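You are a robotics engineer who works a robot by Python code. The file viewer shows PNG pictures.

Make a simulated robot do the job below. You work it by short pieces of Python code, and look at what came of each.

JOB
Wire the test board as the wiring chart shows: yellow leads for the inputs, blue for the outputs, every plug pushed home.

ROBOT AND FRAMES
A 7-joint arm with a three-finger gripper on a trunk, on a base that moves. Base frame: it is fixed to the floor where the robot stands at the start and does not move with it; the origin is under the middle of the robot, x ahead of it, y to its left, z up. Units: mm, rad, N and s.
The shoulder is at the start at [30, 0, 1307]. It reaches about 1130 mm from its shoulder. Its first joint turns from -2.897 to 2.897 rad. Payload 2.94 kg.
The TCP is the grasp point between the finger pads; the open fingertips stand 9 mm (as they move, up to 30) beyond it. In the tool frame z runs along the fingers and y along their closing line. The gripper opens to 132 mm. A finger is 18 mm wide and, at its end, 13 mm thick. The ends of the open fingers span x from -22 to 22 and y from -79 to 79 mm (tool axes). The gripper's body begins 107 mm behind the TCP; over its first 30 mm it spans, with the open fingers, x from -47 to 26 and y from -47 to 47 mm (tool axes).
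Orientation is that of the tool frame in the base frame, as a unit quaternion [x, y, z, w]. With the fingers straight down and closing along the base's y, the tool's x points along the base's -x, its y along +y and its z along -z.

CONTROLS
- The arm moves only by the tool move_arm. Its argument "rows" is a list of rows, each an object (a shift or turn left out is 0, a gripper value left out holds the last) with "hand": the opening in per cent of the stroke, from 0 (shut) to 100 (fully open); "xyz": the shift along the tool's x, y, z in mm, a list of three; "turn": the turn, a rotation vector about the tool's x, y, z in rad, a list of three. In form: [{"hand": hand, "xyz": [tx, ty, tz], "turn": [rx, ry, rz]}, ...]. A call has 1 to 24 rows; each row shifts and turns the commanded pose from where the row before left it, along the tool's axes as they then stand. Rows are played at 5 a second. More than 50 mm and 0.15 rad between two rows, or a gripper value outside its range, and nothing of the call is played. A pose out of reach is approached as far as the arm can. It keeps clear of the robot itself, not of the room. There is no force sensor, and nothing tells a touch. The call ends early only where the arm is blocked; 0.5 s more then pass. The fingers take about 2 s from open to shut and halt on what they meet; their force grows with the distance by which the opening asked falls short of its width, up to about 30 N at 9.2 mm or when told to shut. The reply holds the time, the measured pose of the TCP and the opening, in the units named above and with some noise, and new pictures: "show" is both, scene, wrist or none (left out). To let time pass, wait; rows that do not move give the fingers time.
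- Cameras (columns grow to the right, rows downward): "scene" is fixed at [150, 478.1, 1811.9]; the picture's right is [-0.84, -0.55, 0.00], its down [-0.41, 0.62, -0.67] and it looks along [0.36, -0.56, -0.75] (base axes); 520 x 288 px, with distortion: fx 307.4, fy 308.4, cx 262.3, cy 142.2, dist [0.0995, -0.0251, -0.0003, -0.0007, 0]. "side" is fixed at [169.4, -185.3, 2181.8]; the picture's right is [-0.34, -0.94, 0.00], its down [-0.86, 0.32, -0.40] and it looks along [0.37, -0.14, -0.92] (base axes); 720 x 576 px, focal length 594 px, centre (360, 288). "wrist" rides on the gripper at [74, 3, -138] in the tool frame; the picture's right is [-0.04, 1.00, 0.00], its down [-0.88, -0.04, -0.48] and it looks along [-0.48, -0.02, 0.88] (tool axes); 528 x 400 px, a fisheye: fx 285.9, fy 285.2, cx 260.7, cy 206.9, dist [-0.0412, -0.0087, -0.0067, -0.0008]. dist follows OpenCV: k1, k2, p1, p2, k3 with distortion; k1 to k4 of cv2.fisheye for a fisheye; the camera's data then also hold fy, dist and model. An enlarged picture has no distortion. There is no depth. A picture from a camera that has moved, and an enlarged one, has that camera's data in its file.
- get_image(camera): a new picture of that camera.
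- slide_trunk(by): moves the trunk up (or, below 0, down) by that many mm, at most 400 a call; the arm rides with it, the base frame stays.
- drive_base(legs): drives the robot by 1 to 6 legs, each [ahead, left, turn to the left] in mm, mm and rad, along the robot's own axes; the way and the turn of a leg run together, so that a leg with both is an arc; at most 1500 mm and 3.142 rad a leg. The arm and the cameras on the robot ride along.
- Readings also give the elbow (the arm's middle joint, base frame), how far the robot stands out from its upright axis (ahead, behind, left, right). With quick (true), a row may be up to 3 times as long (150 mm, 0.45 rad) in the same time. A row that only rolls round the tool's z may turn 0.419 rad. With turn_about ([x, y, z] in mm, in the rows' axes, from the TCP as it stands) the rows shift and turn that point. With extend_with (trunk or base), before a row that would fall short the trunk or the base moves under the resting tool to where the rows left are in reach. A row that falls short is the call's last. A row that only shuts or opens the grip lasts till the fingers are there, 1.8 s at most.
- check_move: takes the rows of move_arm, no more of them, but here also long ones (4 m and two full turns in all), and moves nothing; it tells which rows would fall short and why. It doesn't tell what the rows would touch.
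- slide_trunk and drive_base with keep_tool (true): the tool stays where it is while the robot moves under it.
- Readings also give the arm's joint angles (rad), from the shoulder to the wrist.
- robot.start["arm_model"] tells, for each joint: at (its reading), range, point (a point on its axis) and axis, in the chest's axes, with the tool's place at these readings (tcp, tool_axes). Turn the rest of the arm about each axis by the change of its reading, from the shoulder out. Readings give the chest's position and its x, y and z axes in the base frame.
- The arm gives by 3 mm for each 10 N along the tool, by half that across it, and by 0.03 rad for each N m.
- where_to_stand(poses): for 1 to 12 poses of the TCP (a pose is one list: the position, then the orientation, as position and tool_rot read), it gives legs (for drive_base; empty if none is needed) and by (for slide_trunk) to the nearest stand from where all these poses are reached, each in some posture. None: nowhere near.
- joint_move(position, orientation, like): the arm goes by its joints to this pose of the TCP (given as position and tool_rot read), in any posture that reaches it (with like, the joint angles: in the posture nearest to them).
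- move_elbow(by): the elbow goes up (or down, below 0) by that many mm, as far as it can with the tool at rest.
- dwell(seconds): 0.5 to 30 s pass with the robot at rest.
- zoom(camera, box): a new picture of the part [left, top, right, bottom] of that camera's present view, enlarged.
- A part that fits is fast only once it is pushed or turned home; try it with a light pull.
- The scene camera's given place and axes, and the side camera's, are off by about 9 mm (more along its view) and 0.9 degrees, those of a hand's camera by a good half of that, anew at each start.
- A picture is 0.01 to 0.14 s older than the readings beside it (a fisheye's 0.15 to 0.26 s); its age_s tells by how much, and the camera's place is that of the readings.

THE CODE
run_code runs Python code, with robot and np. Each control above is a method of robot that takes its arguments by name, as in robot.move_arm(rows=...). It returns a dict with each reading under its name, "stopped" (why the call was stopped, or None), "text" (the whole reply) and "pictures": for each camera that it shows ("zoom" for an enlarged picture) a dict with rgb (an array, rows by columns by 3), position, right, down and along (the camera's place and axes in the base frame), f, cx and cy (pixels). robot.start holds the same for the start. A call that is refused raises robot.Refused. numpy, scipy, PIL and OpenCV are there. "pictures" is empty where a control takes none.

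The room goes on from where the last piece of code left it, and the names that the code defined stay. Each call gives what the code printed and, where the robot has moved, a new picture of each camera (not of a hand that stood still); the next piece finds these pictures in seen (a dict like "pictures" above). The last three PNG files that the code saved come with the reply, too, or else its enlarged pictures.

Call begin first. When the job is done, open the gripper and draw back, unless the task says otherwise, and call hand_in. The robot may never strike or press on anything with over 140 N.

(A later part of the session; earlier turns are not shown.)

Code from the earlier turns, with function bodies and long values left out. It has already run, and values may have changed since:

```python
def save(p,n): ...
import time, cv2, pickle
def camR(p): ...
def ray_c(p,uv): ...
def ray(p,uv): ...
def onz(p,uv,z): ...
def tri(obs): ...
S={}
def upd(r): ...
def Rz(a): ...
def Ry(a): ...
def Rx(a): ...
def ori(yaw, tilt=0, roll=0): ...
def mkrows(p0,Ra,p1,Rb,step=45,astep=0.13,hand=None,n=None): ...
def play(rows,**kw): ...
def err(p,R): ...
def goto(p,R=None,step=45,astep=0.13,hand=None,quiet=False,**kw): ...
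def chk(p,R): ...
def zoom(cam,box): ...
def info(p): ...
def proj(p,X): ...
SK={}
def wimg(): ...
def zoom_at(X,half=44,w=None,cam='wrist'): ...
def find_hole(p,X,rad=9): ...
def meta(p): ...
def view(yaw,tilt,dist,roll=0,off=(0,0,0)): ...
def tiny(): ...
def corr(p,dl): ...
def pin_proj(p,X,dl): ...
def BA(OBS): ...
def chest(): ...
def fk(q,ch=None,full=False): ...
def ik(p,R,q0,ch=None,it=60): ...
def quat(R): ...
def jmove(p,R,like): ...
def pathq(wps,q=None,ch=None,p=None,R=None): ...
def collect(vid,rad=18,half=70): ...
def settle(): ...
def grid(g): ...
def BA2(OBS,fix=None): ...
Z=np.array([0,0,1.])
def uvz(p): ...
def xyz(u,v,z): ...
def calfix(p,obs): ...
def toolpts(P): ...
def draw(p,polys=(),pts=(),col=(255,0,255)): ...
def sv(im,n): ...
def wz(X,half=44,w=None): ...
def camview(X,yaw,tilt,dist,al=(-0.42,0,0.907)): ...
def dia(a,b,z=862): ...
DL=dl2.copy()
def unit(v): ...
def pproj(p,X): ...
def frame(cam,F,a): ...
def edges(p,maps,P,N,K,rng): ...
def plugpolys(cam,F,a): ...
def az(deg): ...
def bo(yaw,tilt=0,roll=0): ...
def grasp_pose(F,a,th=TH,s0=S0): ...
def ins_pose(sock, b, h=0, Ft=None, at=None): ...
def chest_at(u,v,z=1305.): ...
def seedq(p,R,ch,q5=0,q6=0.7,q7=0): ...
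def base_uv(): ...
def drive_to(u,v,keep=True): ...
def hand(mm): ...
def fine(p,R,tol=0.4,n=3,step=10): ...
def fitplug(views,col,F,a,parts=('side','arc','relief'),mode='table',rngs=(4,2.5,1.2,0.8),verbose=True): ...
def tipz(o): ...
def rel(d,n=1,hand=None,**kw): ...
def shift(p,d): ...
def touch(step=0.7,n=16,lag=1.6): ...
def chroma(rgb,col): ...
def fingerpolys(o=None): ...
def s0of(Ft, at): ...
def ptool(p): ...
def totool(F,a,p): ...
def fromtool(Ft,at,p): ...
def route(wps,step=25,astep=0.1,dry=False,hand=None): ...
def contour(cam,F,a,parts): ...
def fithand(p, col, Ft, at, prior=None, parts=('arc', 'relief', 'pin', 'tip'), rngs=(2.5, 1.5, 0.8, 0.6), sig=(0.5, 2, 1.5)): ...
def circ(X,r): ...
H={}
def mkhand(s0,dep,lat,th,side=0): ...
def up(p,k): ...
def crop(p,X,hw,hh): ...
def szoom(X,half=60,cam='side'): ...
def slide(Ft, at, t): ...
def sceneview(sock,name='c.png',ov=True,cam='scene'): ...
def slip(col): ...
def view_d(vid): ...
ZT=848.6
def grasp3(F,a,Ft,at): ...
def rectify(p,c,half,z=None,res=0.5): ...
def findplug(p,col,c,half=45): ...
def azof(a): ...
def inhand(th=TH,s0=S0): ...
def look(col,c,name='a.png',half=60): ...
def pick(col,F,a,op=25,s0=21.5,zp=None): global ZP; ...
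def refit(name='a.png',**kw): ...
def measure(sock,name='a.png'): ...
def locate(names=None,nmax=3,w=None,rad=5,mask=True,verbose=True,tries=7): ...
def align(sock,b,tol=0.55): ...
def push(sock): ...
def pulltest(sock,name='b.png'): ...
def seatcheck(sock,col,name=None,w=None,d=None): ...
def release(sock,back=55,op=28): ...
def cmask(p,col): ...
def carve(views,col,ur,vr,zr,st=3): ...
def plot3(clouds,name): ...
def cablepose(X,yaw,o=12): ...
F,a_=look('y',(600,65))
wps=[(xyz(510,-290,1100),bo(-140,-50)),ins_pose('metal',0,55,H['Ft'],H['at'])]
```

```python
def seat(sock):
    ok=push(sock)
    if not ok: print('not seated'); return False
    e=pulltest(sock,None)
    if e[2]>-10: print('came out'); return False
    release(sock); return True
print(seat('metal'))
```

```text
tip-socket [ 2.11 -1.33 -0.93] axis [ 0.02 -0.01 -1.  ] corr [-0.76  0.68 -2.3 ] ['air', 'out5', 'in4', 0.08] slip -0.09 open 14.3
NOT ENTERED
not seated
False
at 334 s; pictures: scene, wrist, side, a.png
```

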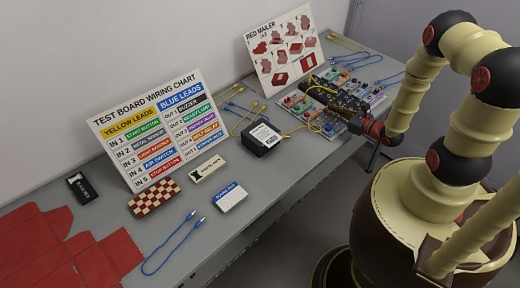

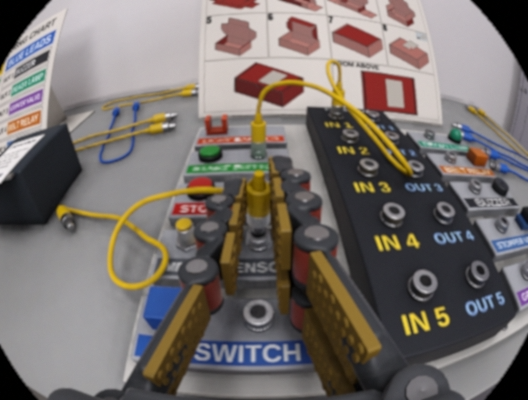

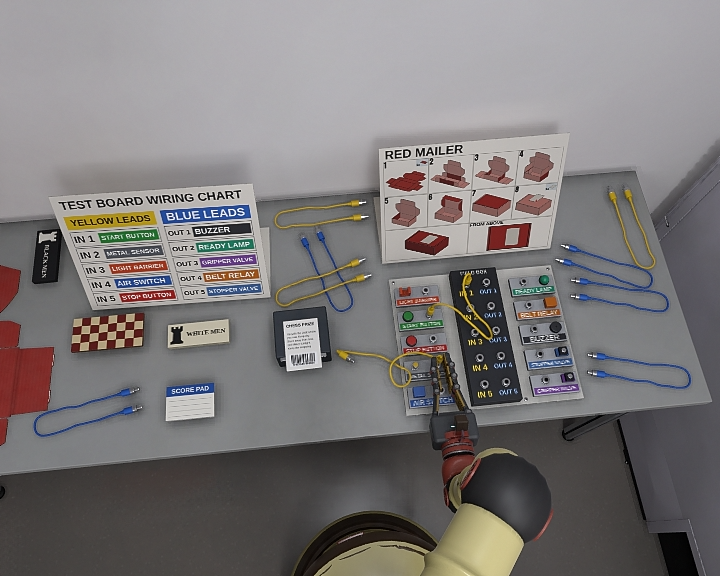

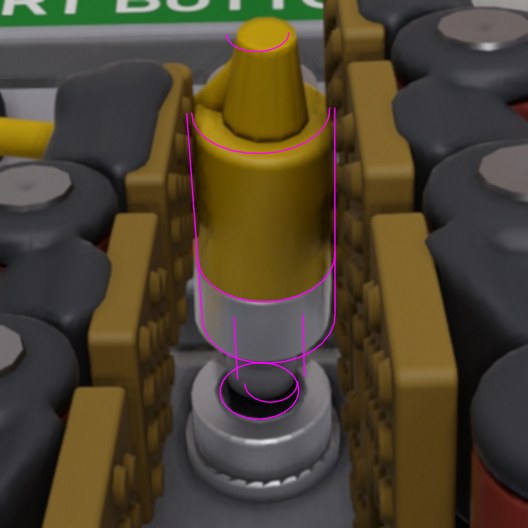

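```python
print(S['q'])
rel(Z*13,3); settle(); print(S['q']); refit('b.png'); e=measure('metal',None)
def creep(sock,e,tol=0.6,n=7):
    # come down to the mouth, correcting sideways on the way
    for i in range(n):
        lat=np.linalg.norm(e[:2])
        if lat<tol and e[2]<1.6: break
        dz=min(0,1.0-e[2]) if (lat<1.5 or e[2]>4) else 0
        if e[2]>4: dz=2.5-e[2]
        if e[2]<0.5 and lat>=tol: dz=1.5
        rel(-e*[1,1,0]*(0.9 if lat>0.3 else 0)+Z*dz); e=measure(sock)
    H['e']=e; return e
e=creep('metal',e); print(S['q']); sceneview('metal','c.png')
```

```text
[ 0.96  0.09  1.46  1.59  2.44  1.37 -0.02]
[ 0.96  0.05  1.45  1.63  2.44  1.34 -0.01]
hand: s0,depth,lat [22.39  3.5  -0.33] theta 13.8 side -3.0 n 42 med 0.06
  tip-socket [1.53 1.18 6.32] axis [ 0.02  0.04 -1.  ] corr [-0.55 -0.17 -0.47] ['air', 'out5', 'in3', 0.06] slip 0.01 open 14.3
  tip-socket [0.26 0.92 2.58] axis [ 0.02  0.04 -1.  ] corr [-1.07  0.01 -1.76] ['air', 'out5', 'in3', 0.1] slip -0.03 open 14.3
  tip-socket [-0.89 -0.15  1.1 ] axis [ 0.02  0.04 -1.  ] corr [-1.89 -0.74 -1.  ] ['air', 'out5', 'in3', 0.25] slip -0.01 open 14.3
  tip-socket [ 0.54 -0.61  1.41] axis [ 0.02  0.04 -1.  ] corr [ 0.1   1.06 -0.46] ['air', 'out5', 'in3', 0.04] slip -0.01 open 14.3
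  tip-socket [-0.44 -0.64  1.53] axis [ 0.02  0.03 -1.  ] corr [-0.59 -0.16  0.31] ['air', 'out5', 'in3', 0.04] slip -0.01 open 14.3
  tip-socket [-0.82  0.2   0.73] axis [ 0.02  0.03 -1.  ] corr [-2.56 -0.64 -1.54] ['air', 'out5', 'in3', 0.16] slip -0.01 open 14.3
  tip-socket [0.36 1.13 0.92] axis [ 0.02  0.03 -1.  ] corr [-1.25  0.41 -1.39] ['air', 'out5', 'in3', 0.18] slip 0.01 open 14.3
  tip-socket [0.07 0.19 0.45] axis [ 0.02  0.04 -1.  ] corr [-0.58  0.04 -1.57] ['air', 'out5', 'in3', 0.03] slip 0.01 open 14.3
[ 0.97  0.07  1.45  1.62  2.43  1.35 -0.02]
at 340 s; pictures: scene, wrist, side, b.png, a.png, c.png
```

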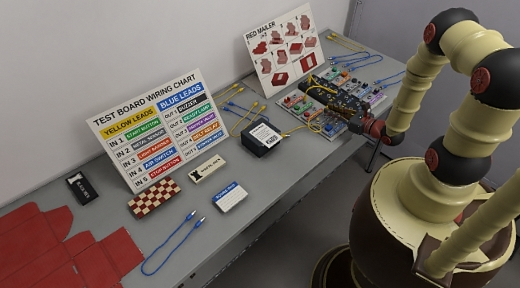

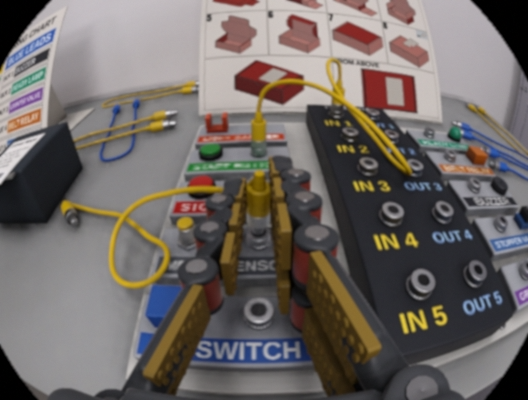

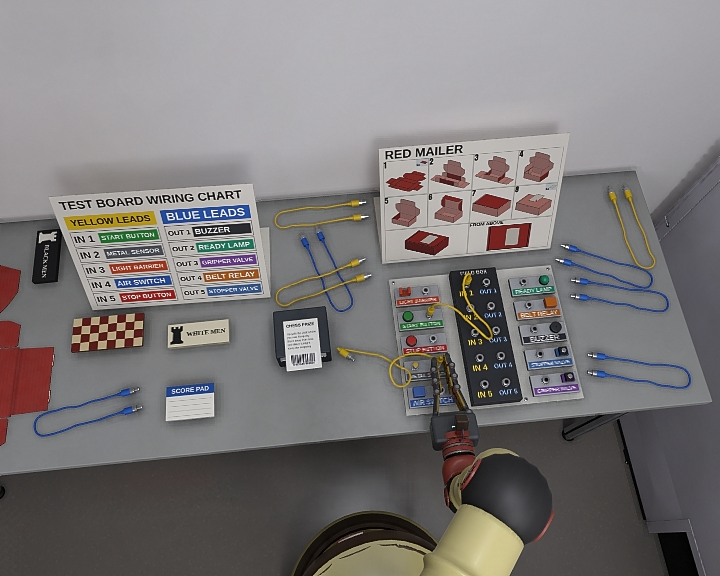

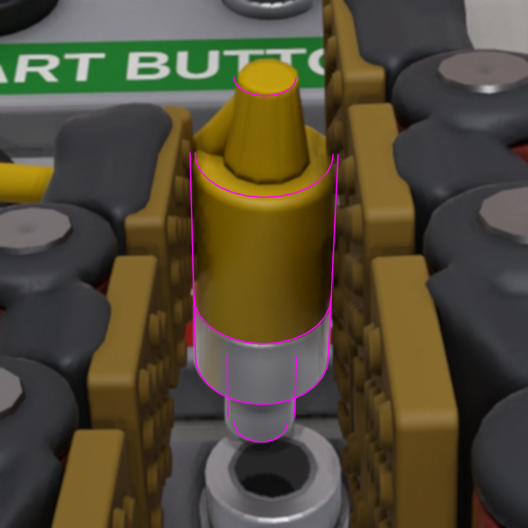

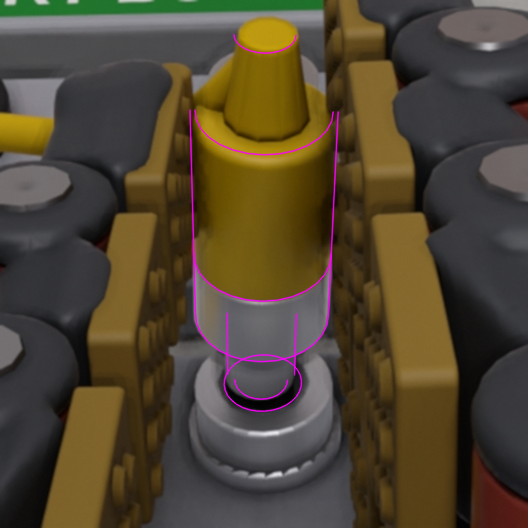

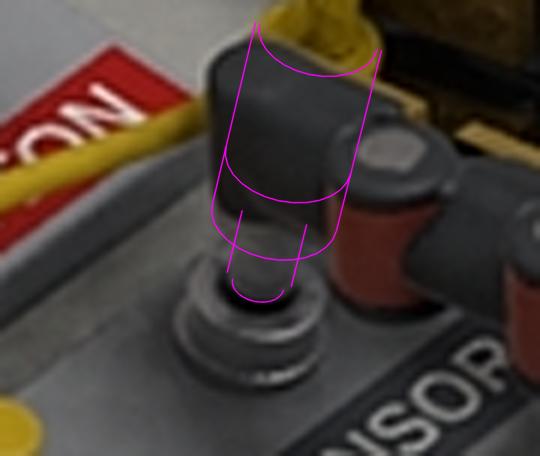

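```python
rel(-Z*3); e=measure('metal'); rel(-Z*3); e=measure('metal','b.png'); H['cmd']=0.45-6; print(S['q'])
```

```text
tip-socket [ 0.11 -0.17  0.28] axis [ 0.02  0.03 -1.  ] corr [-2.17  1.46  0.4 ] ['air', 'out5', 'in4', 0.14] slip -0.03 open 14.3
  tip-socket [ 0.68 -0.34 -3.12] axis [ 0.02  0.03 -1.  ] corr [-0.4   0.24 -0.32] ['air', 'out5', 'in4', 0.08] slip 0.06 open 14.3
[ 0.97  0.09  1.46  1.6   2.43  1.36 -0.02]
at 341 s; pictures: scene, wrist, side, a.png, b.png
```

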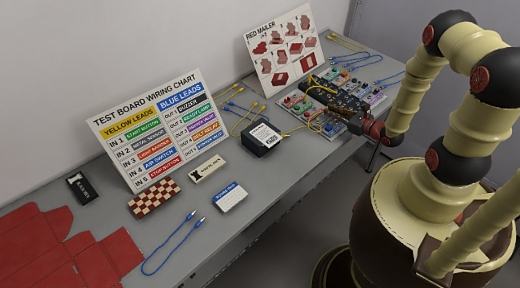

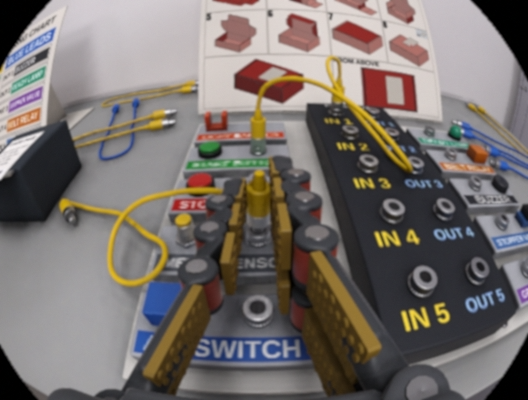

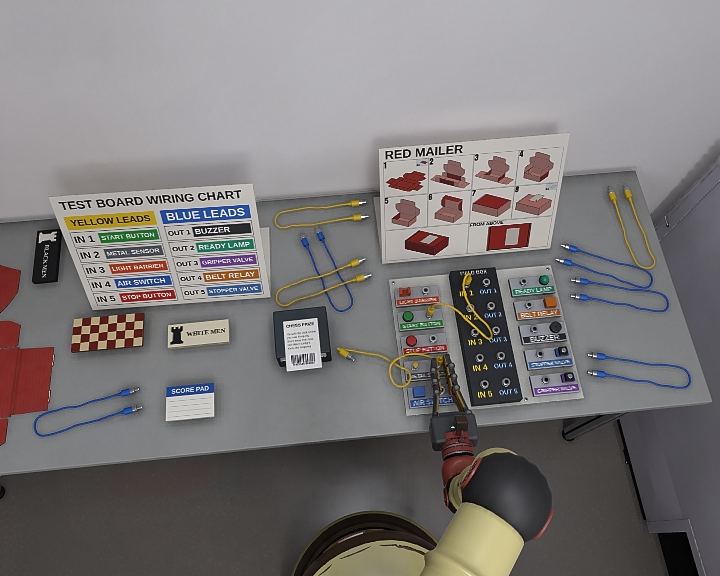

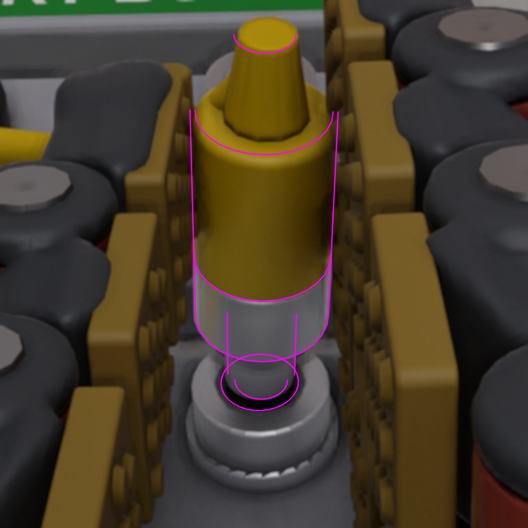

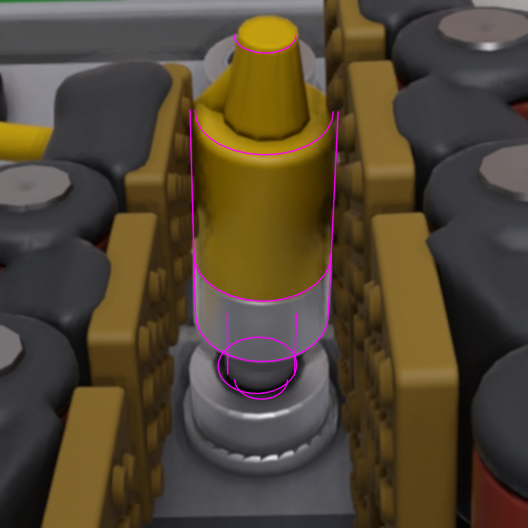

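```python
rel(xyz(0,0.8,-7),3); e=measure('metal'); rel(-Z*8,3); e=measure('metal','b.png'); H['cmd']-=15
```

```text
tip-socket [ 0.51 -0.14 -8.79] axis [ 0.03  0.04 -1.  ] corr [-1.8  -0.41 -0.15] ['air', 'in5', 'in3', 0.11] slip 0.08 open 14.3
  tip-socket [  1.19  -0.25 -11.61] axis [ 0.04  0.03 -1.  ] corr [-0.44 -0.08 -1.62] ['air', 'in5', 'in3', 0.38] slip 0.06 open 14.3
at 343 s; pictures: scene, wrist, side, a.png, b.png
```

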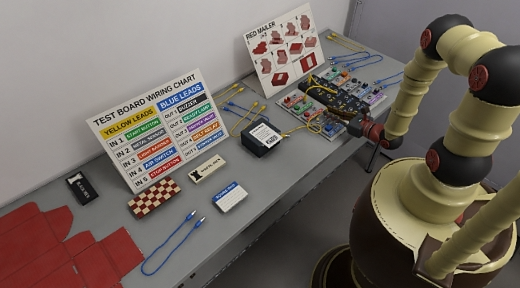

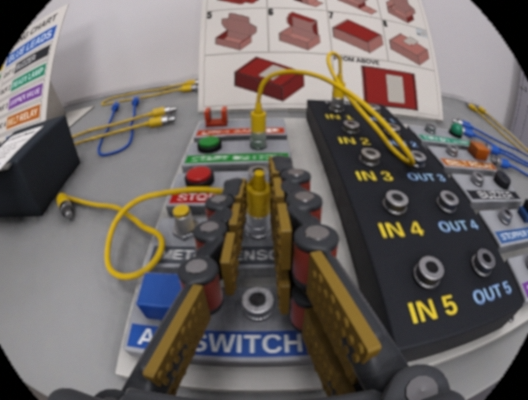

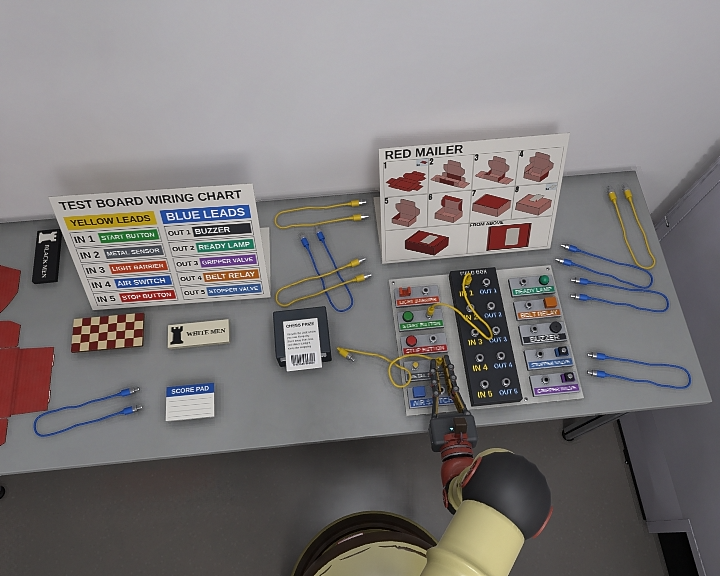

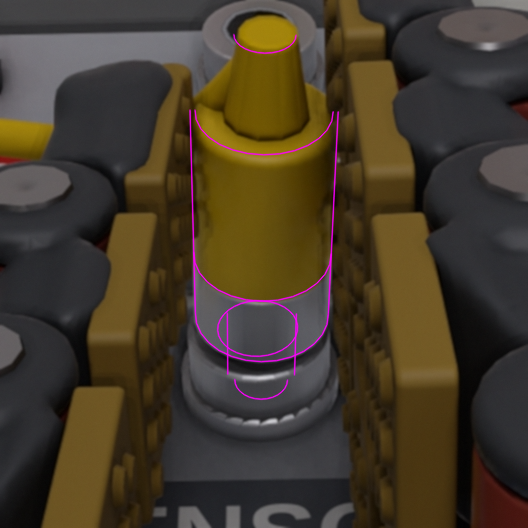

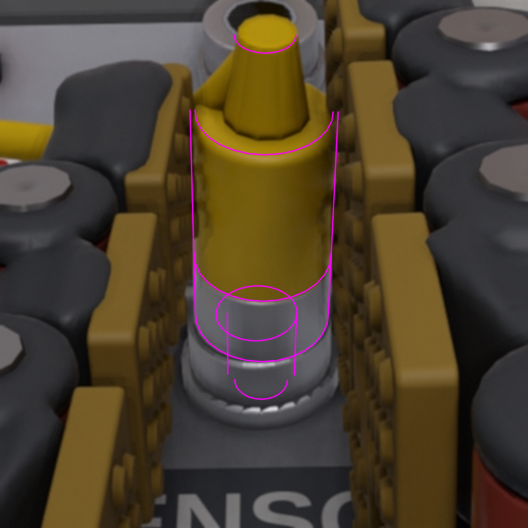

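```python
e=pulltest('metal',None)
if e[2]<-10:
    release('metal')
    route([(S['p']+xyz(0,0,90),S['R']),(xyz(520,-250,1080),bo(-130,-35))],step=30); save(szoom(xyz(570,-230,870),75,'scene'),'a.png')
```

```text
tip-socket [  0.54   0.27 -11.35] axis [ 0.01  0.03 -1.  ] corr [-0.76  0.75 -1.12] ['air', 'in5', 'in3', 0.08] slip -0.29 open 14.3
metal collar gap -0.20 ['air', 'out5', 'in4', 0.15]
path: ik err 0.0000 margins [1.75 1.22 0.23 0.52 0.57 0.64 1.99] min|q6| 0.75 end [ 0.77 -0.04  0.53  2.    0.94  0.77  1.02]
at [ 520.53 -248.03 1081.8 ] err [-0.53 -1.97 -1.8 ] [ 0.32 -0.04  0.01] open 28.4 q [ 0.77 -0.05  0.53  2.01  0.94  0.77  1.02]
at 352 s; pictures: scene, wrist, side, c.png, a.png
```

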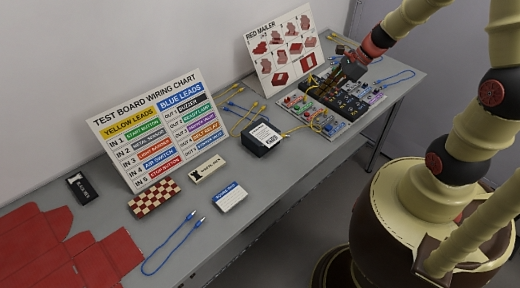

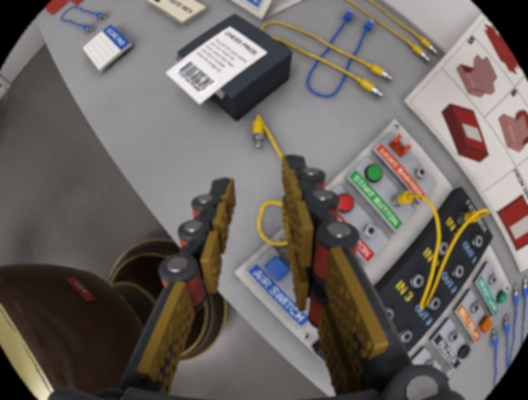

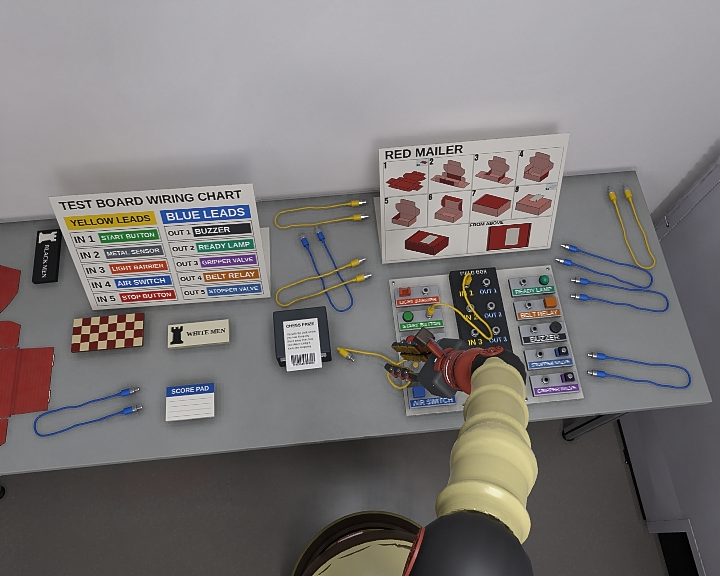

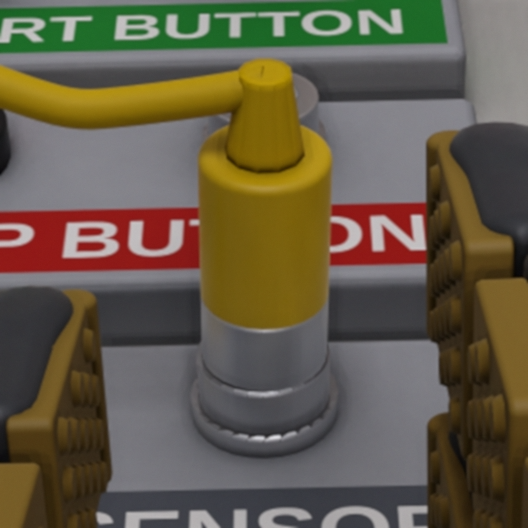

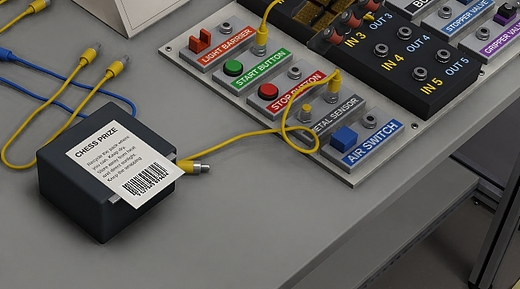

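```python
route([(xyz(590,-215,1000),bo(-90,0))],hand=hand(50)); settle()
def topview(c,half=100,name='b.png',z=None,res=0.4,p=None):
    z=ZT+2 if z is None else z; X=xyz(c[0],c[1],z)
    if p is None:
        w=corr(wimg(),DL); p=wz(X,min(150,1.1*286*half/np.linalg.norm(X-w['position'])),w)
    im,P=rectify(p,c,half,z,res); im=im.copy(); n=im.shape[0]
    for u in range(int(np.ceil((c[0]-half)/20)*20),int(c[0]+half),20):
        y=int((c[0]+half-u)/res); im[y,::3]=(255,255,255); cv2.putText(im,str(u),(0,y-1),0,0.35,(255,0,255),1)
    for v in range(int(np.ceil((c[1]-half)/20)*20),int(c[1]+half),20):
        x=min(n-1,int((c[1]+half-v)/res)); im[::3,x]=(255,255,255); cv2.putText(im,str(v),(x+1,10),0,0.35,(255,0,255),1)
    sv(im,name); return p
topview((580,-210),110); save(szoom(xyz(580,-200,870),43,'scene'),'a.png')
```

```text
path: ik err 0.0000 margins [2.13 1.45 0.87 0.58 2.   1.26 1.53] min|q6| 0.67 end [0.35 0.29 0.41 1.76 0.   0.69 1.47]
at [ 589.52 -216.57  997.9 ] err [0.48 1.57 2.1 ] [-0.62  0.24 -0.53] open 50.3 q [0.36 0.27 0.42 1.76 0.02 0.68 1.44]
at 355 s; pictures: scene, wrist, side, b.png, a.png
```

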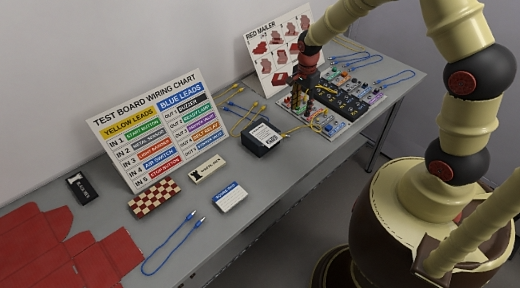

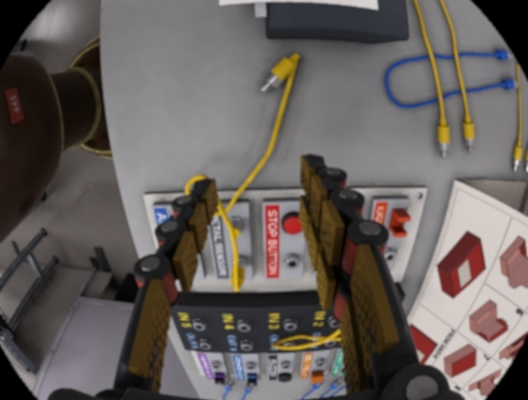

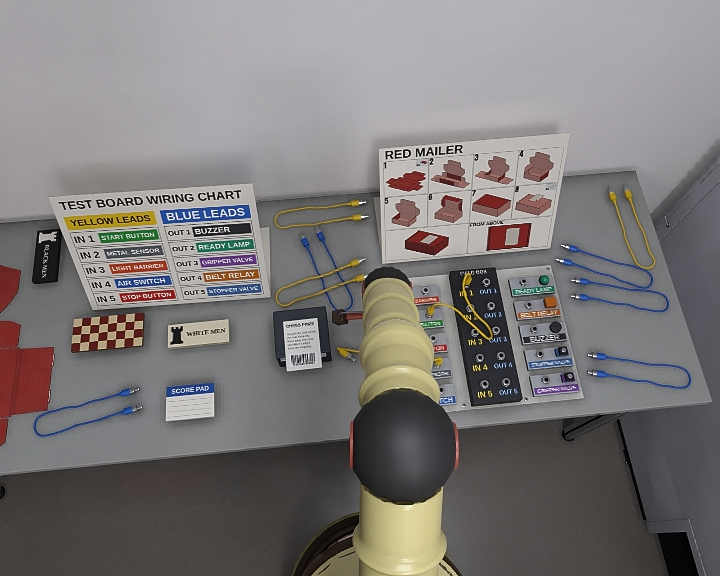

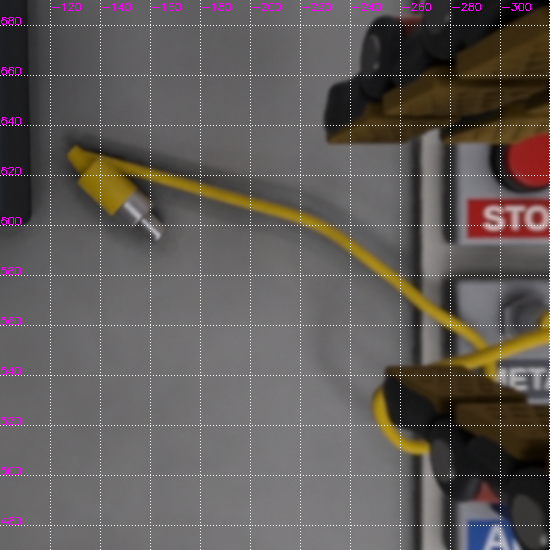

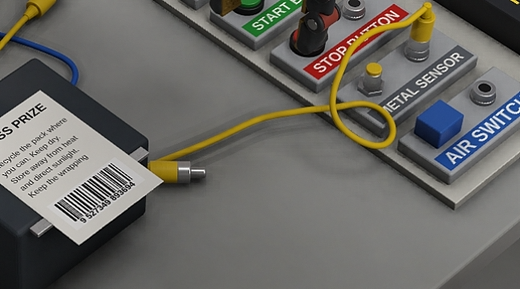

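```python
def pinch(c,yaw,op=22,z=None):
    p,R=cablepose(xyz(c[0],c[1],0),yaw,op); p=p+Z*((z or ZT)-ZT)
    goto(p+Z*50,R,hand=hand(op),quiet=True); goto(p+Z*10,R,step=15,quiet=True); settle(); save(wz(toolpts([0,0,32])[0],60),'a.png')
    rel(Z*(p[2]-1.5-S['p'][2]),3); upd(robot.move_arm(rows=[{'hand':0}])); settle(); print('pinched',S['o'])
pinch((608,-197),-104)
rel(Z*80,5); rel(xyz(-105,60,0),7); upd(robot.dwell(seconds=1)); save(szoom(xyz(520,-130,900),43,'scene'),'b.png'); print(uvz(S['p']),S['o'])
```

```text
pinched 2.9
[ 499.68 -136.55  959.5 ] 2.9
at 366 s; pictures: scene, wrist, side, a.png, b.png
```

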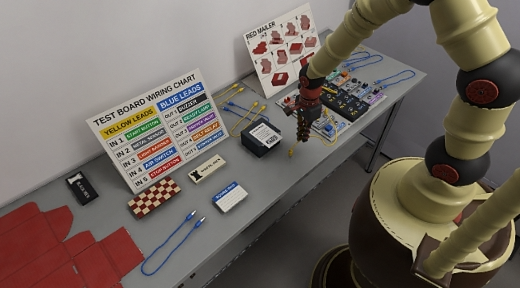

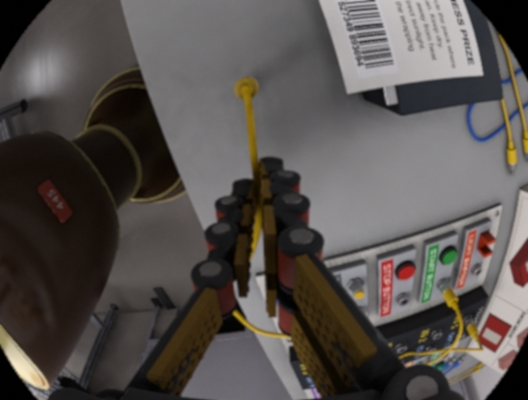

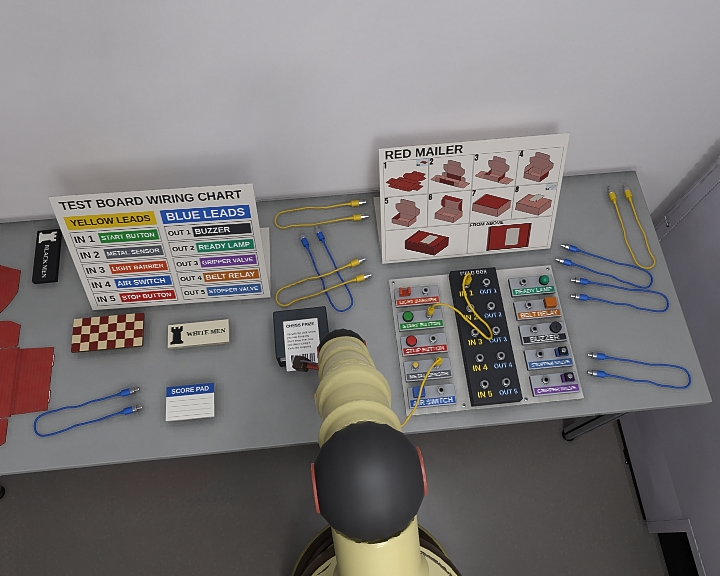

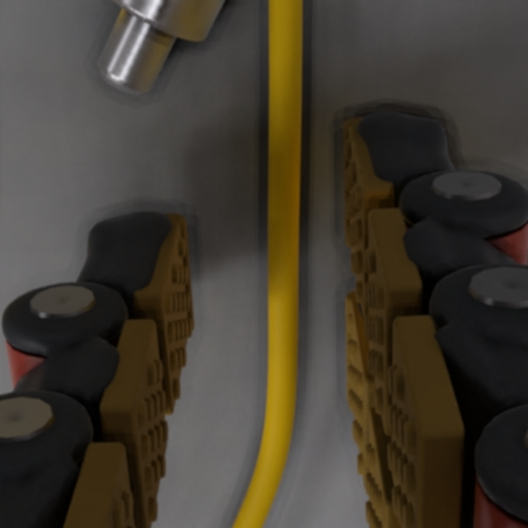

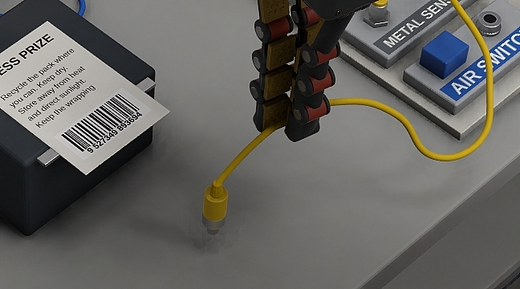

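```python
R=S['R']; p=S['p']
route([(p+xyz(5,0,-20),R),(p+xyz(12,-35,-38),R),(p+xyz(18,-62,-72),R)],step=6); upd(robot.move_arm(rows=[{'hand':hand(25)}]))
goto(xyz(530,-170,1000),R,hand=hand(40)); route([(xyz(530,-170,1000),bo(75,10))],step=45,astep=0.15); settle(); topview((520,-180),110); F,a_=look('y',(530,-120))
```

```text
path: ik err 0.0000 margins [2.52 1.65 1.   0.63 2.85 1.54 1.15] min|q6| 0.38 end [0.34 0.3  0.59 1.87 0.01 0.38 1.71]
at [ 519.26 -196.89  887.7 ] err [-1.58 -1.66 -0.2 ] [ 0.35  0.08 -0.  ] open 2.9 q [ 0.33  0.29  0.59  1.87 -0.    0.38  1.74]
at [ 472.8 -293.2 1000. ] err [-0.6  -1.46  0.  ] [ 0.   0.  -0.1] open 39.3 q [0.27 0.13 0.48 1.91 0.01 0.62 1.79]
path: ik err 0.0000 margins [2.49 1.51 0.94 0.62 2.56 1.39 1.3 ] min|q6| 0.49 end [ 0.37  0.05  0.62  1.84  0.3   0.62 -1.68]
at [ 529.38 -172.46  998.6 ] err [0.62 2.46 1.4 ] [-0.03  0.09 -0.08] open 39.3 q [ 0.38  0.04  0.64  1.83  0.3   0.63 -1.67]
fit [526.02 -91.29 856.  ] az 104.0 el 0.0 n 44 med res 0.03
at 378 s; pictures: scene, wrist, side, b.png, a.png
```

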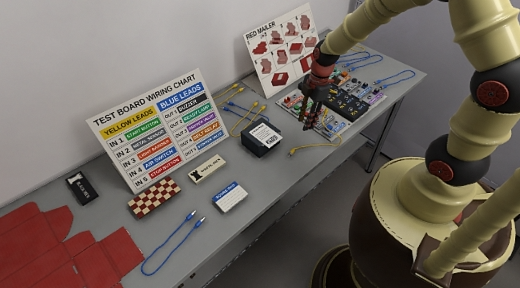

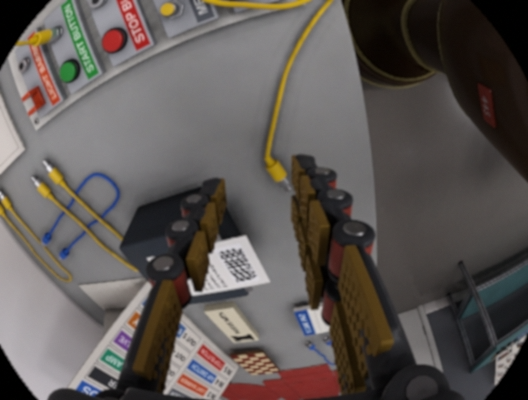

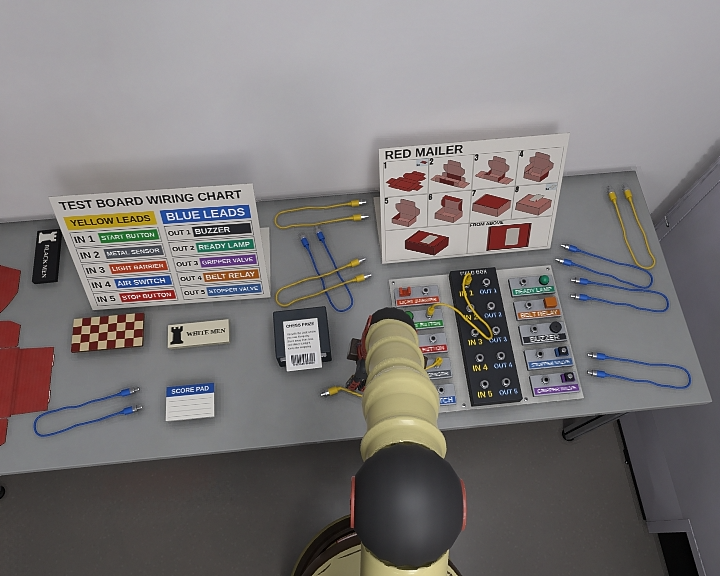

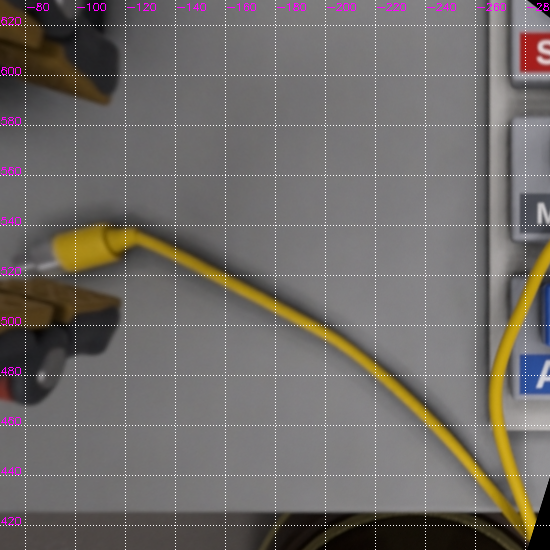

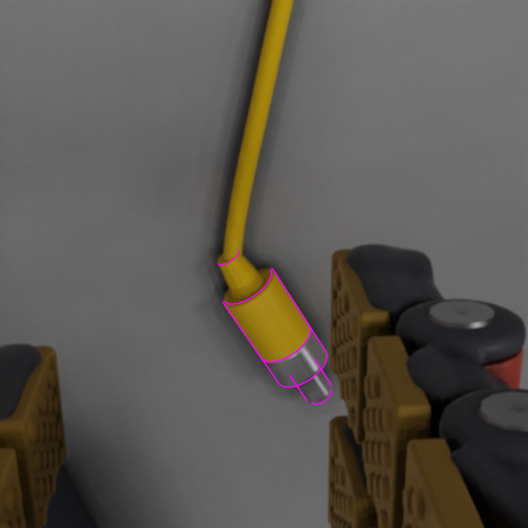

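```python
route([(xyz(525,-140,990),bo(104,15))]); pick('y',F,a_)
route([(xyz(520,-150,1010),bo(90,5)),(xyz(560,-200,1050),bo(0,0)),(xyz(600,-270,1080),bo(-100,-15)),(xyz(610,-380,1070),bo(-150,-55)),ins_pose('in2',0,85,H['Ft'],H['at'])],step=25); settle(); refit('a.png'); save(szoom(xyz(620,-370,900),100),'c.png')
```

```text
path: ik err 0.0000 margins [2.49 1.52 0.99 0.75 2.5  1.25 0.81] min|q6| 0.65 end [ 0.35  0.1   0.67  1.75  0.37  0.75 -2.2 ]
at [ 524.33 -139.81  990.9 ] err [ 0.67 -0.19 -0.9 ] [-0.03  0.08 -0.17] open 39.3 q [ 0.35  0.08  0.67  1.76  0.37  0.75 -2.2 ]
fit [525.84 -91.08 856.  ] az 104.2 el 0.0 n 44 med res 0.07
fit [526.24 -91.07 856.  ] az 104.5 el 0.0 n 44 med res 0.06
fit [525.28 -94.23 856.  ] az 103.4 el 0.0 n 44 med res 0.05
before closing [18.09  2.56  1.65] z 883.7
opening 15.0
hand: s0,depth,lat [20.85  3.5  -0.95] theta 14.3 side -1.9 n 26 med 0.10
path: ik err 0.0000 margins [1.86 1.48 0.61 0.73 0.49 0.92 0.93] min|q6| 0.63 end [0.94 0.19 1.05 1.59 2.38 1.08 0.2 ]
at [ 656.35 -439.39 1012.4 ] err [ 0.72 -1.7  -1.72] [-0.06  0.17 -0.26] open 15.0 q [0.94 0.16 1.06 1.59 2.37 1.09 0.2 ]
hand: s0,depth,lat [20.59  3.5  -0.15] theta 15.1 side 0.5 n 40 med 0.07
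at 400 s; pictures: scene, wrist, side, b.png, a.png, c.png
```

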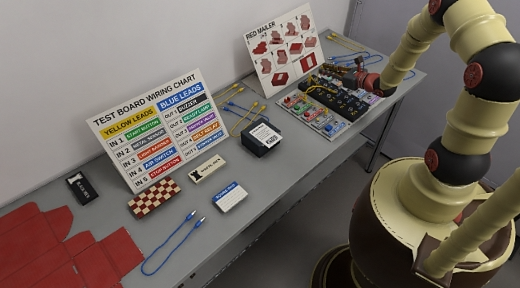

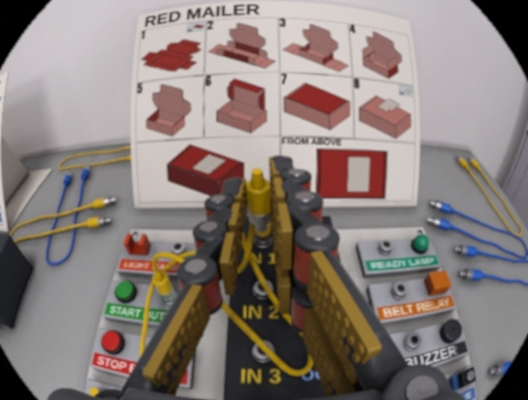

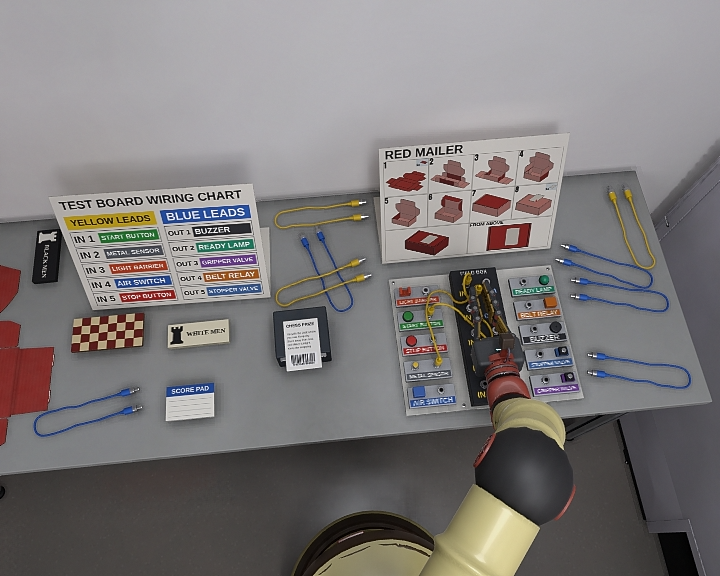

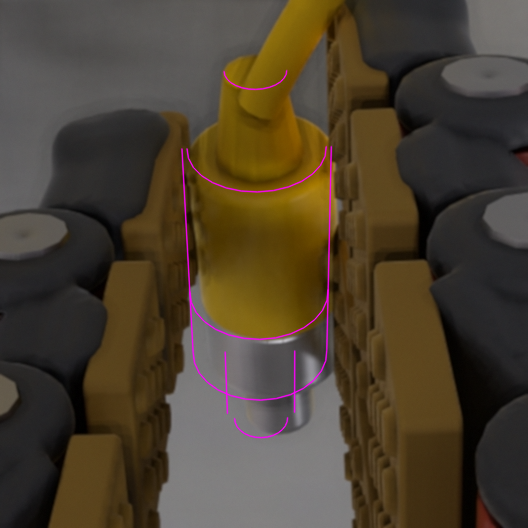

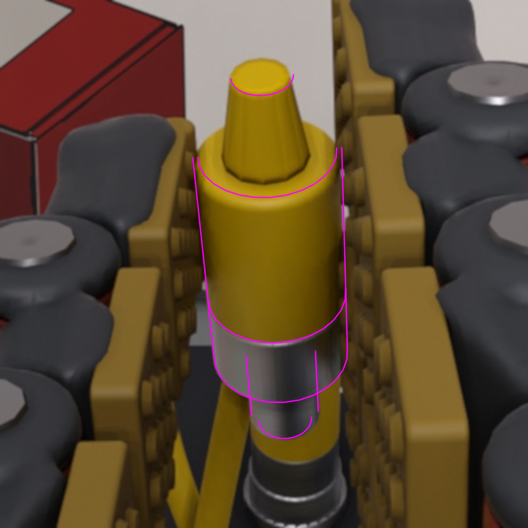

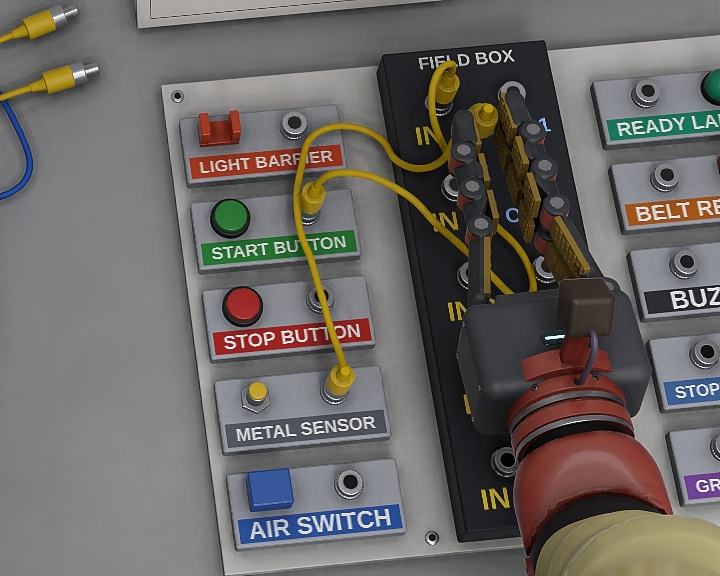

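```python
F,a_=fromtool(H['Ft'],H['at'],corr(wimg(),DL))
s2=szoom(F-Z*20,43,'scene'); save(up(crop(s2,F-Z*25,130,110),2.5),'a.png'); s1=szoom(F,60); save(s1,'b.png')
```

```text
at 400 s; pictures: a.png, b.png
```

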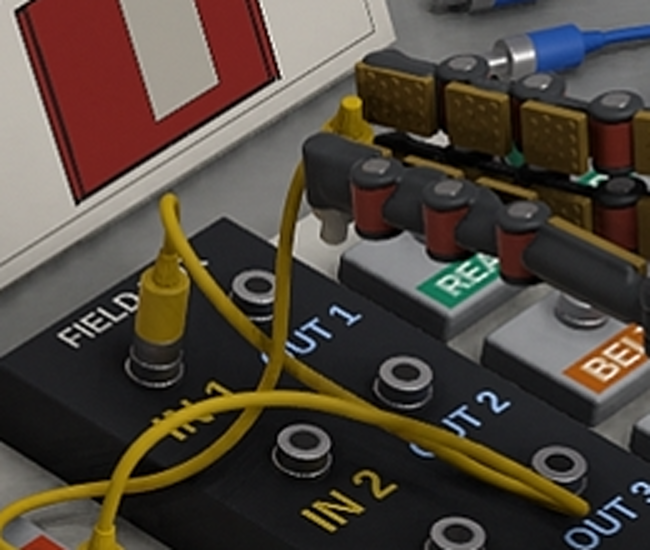

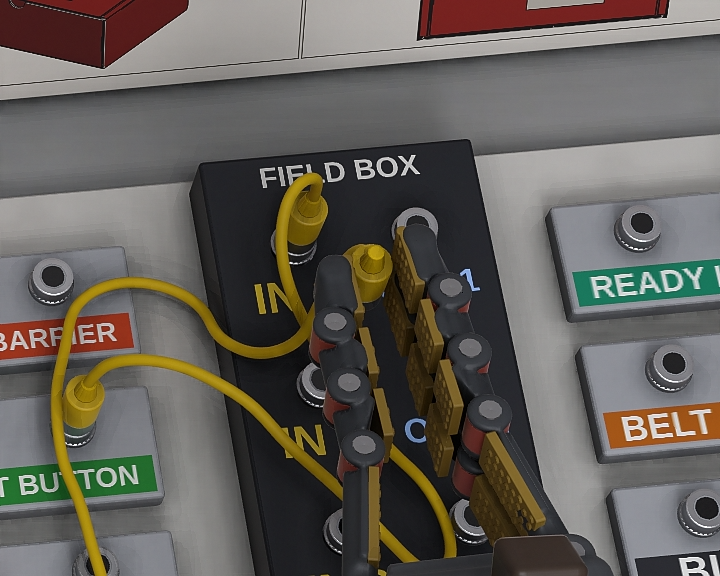

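```python
p,R=ins_pose('in2',0,24,H['Ft'],H['at']); goto(p,R,step=8); settle(); refit(None); e=measure('in2')
s2=szoom(SK['in2'],43,'scene'); save(up(crop(s2,SK['in2']+Z*20,130,110),2.5),'b.png')
```

```text
at [ 532.4 -589.2  949.5] err [-3.18  0.97  0.36] [0.35 0.2  0.18] open 15.0 q [0.94 0.31 1.09 1.49 2.4  1.13 0.17]
hand: s0,depth,lat [20.45  3.5  -0.77] theta 14.4 side -1.0 n 30 med 0.17
  tip-socket [ 1.95  1.71 12.38] axis [-0.01  0.02 -1.  ] corr [-0.86 -0.48 -0.59] ['in3', 'buzzer', 'stop', 0.37] slip -0.08 open 15.0
at 404 s; pictures: scene, wrist, side, a.png, b.png
```

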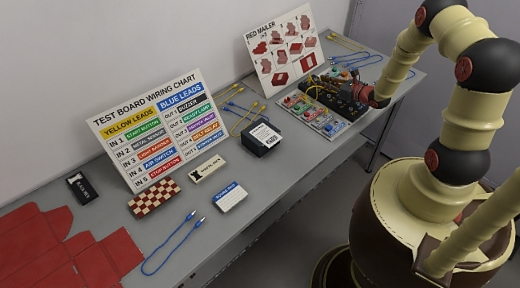

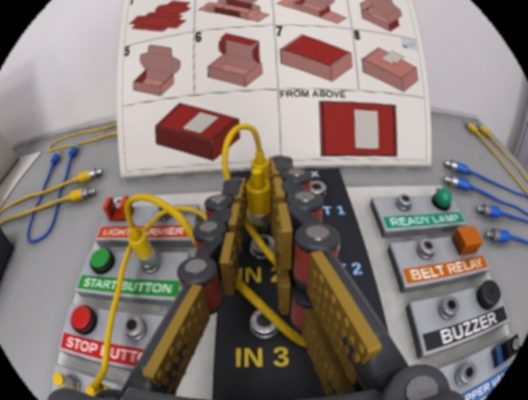

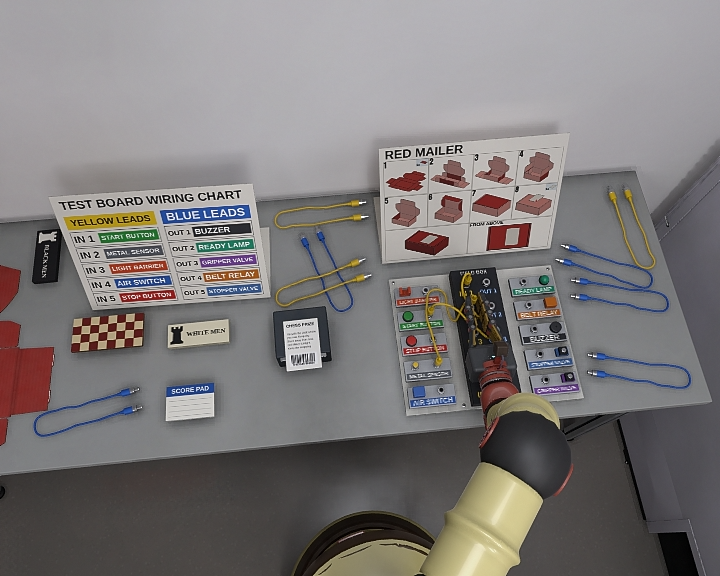

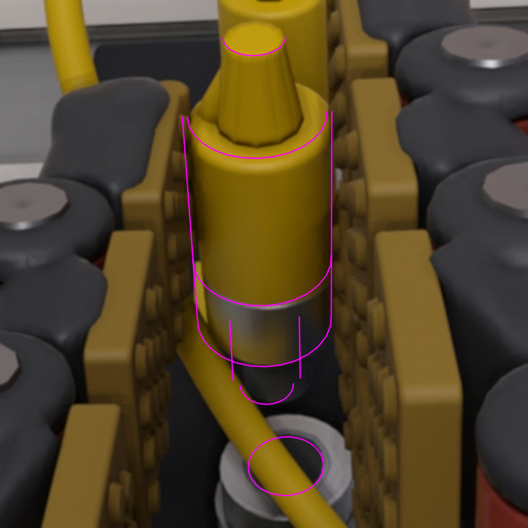

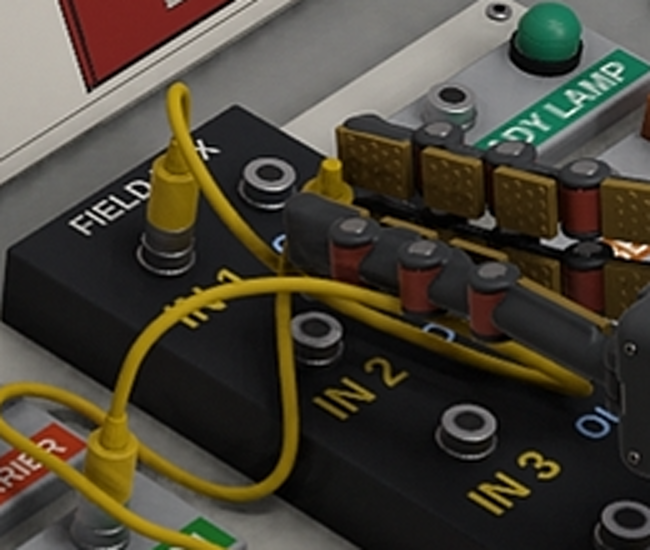

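```python
H['Ft'],H['at']=mkhand(20.55,3.5,-0.15,15.0,0.5)
e=measure('in2',None); e=creep('in2',e)
s2=szoom(SK['in2'],43,'scene'); save(up(crop(s2,SK['in2']+Z*10,70,60),4),'b.png')
```

```text
tip-socket [ 2.29  0.26 12.27] axis [ 0.   -0.01 -1.  ] corr [-0.86 -0.49 -0.58] ['in3', 'buzzer', 'stop', 0.37] slip -0.10 open 15.0
  tip-socket [ 0.13 -0.25  3.66] axis [ 0.   -0.01 -1.  ] corr [-0.52 -0.67 -0.52] ['stop', 'stopper', 'ready', 0.14] slip -0.10 open 15.0
  tip-socket [-0.3   0.05  2.72] axis [ 0.   -0.01 -1.  ] corr [-1.52  1.    2.92] ['stop', 'stopper', 'ready', 0.07] slip -0.10 open 15.0
  tip-socket [-0.18  0.65 -0.3 ] axis [ 0.   -0.01 -1.  ] corr [-0.94  1.12 -0.39] ['stop', 'stopper', 'ready', 0.12] slip -0.14 open 15.0
  tip-socket [-0.04 -0.07 -0.41] axis [ 0.   -0.01 -1.  ] corr [-2.4   0.21 -0.43] ['stop', 'stopper', 'ready', 0.05] slip -0.04 open 15.0
at 406 s; pictures: scene, wrist, side, a.png, b.png
```

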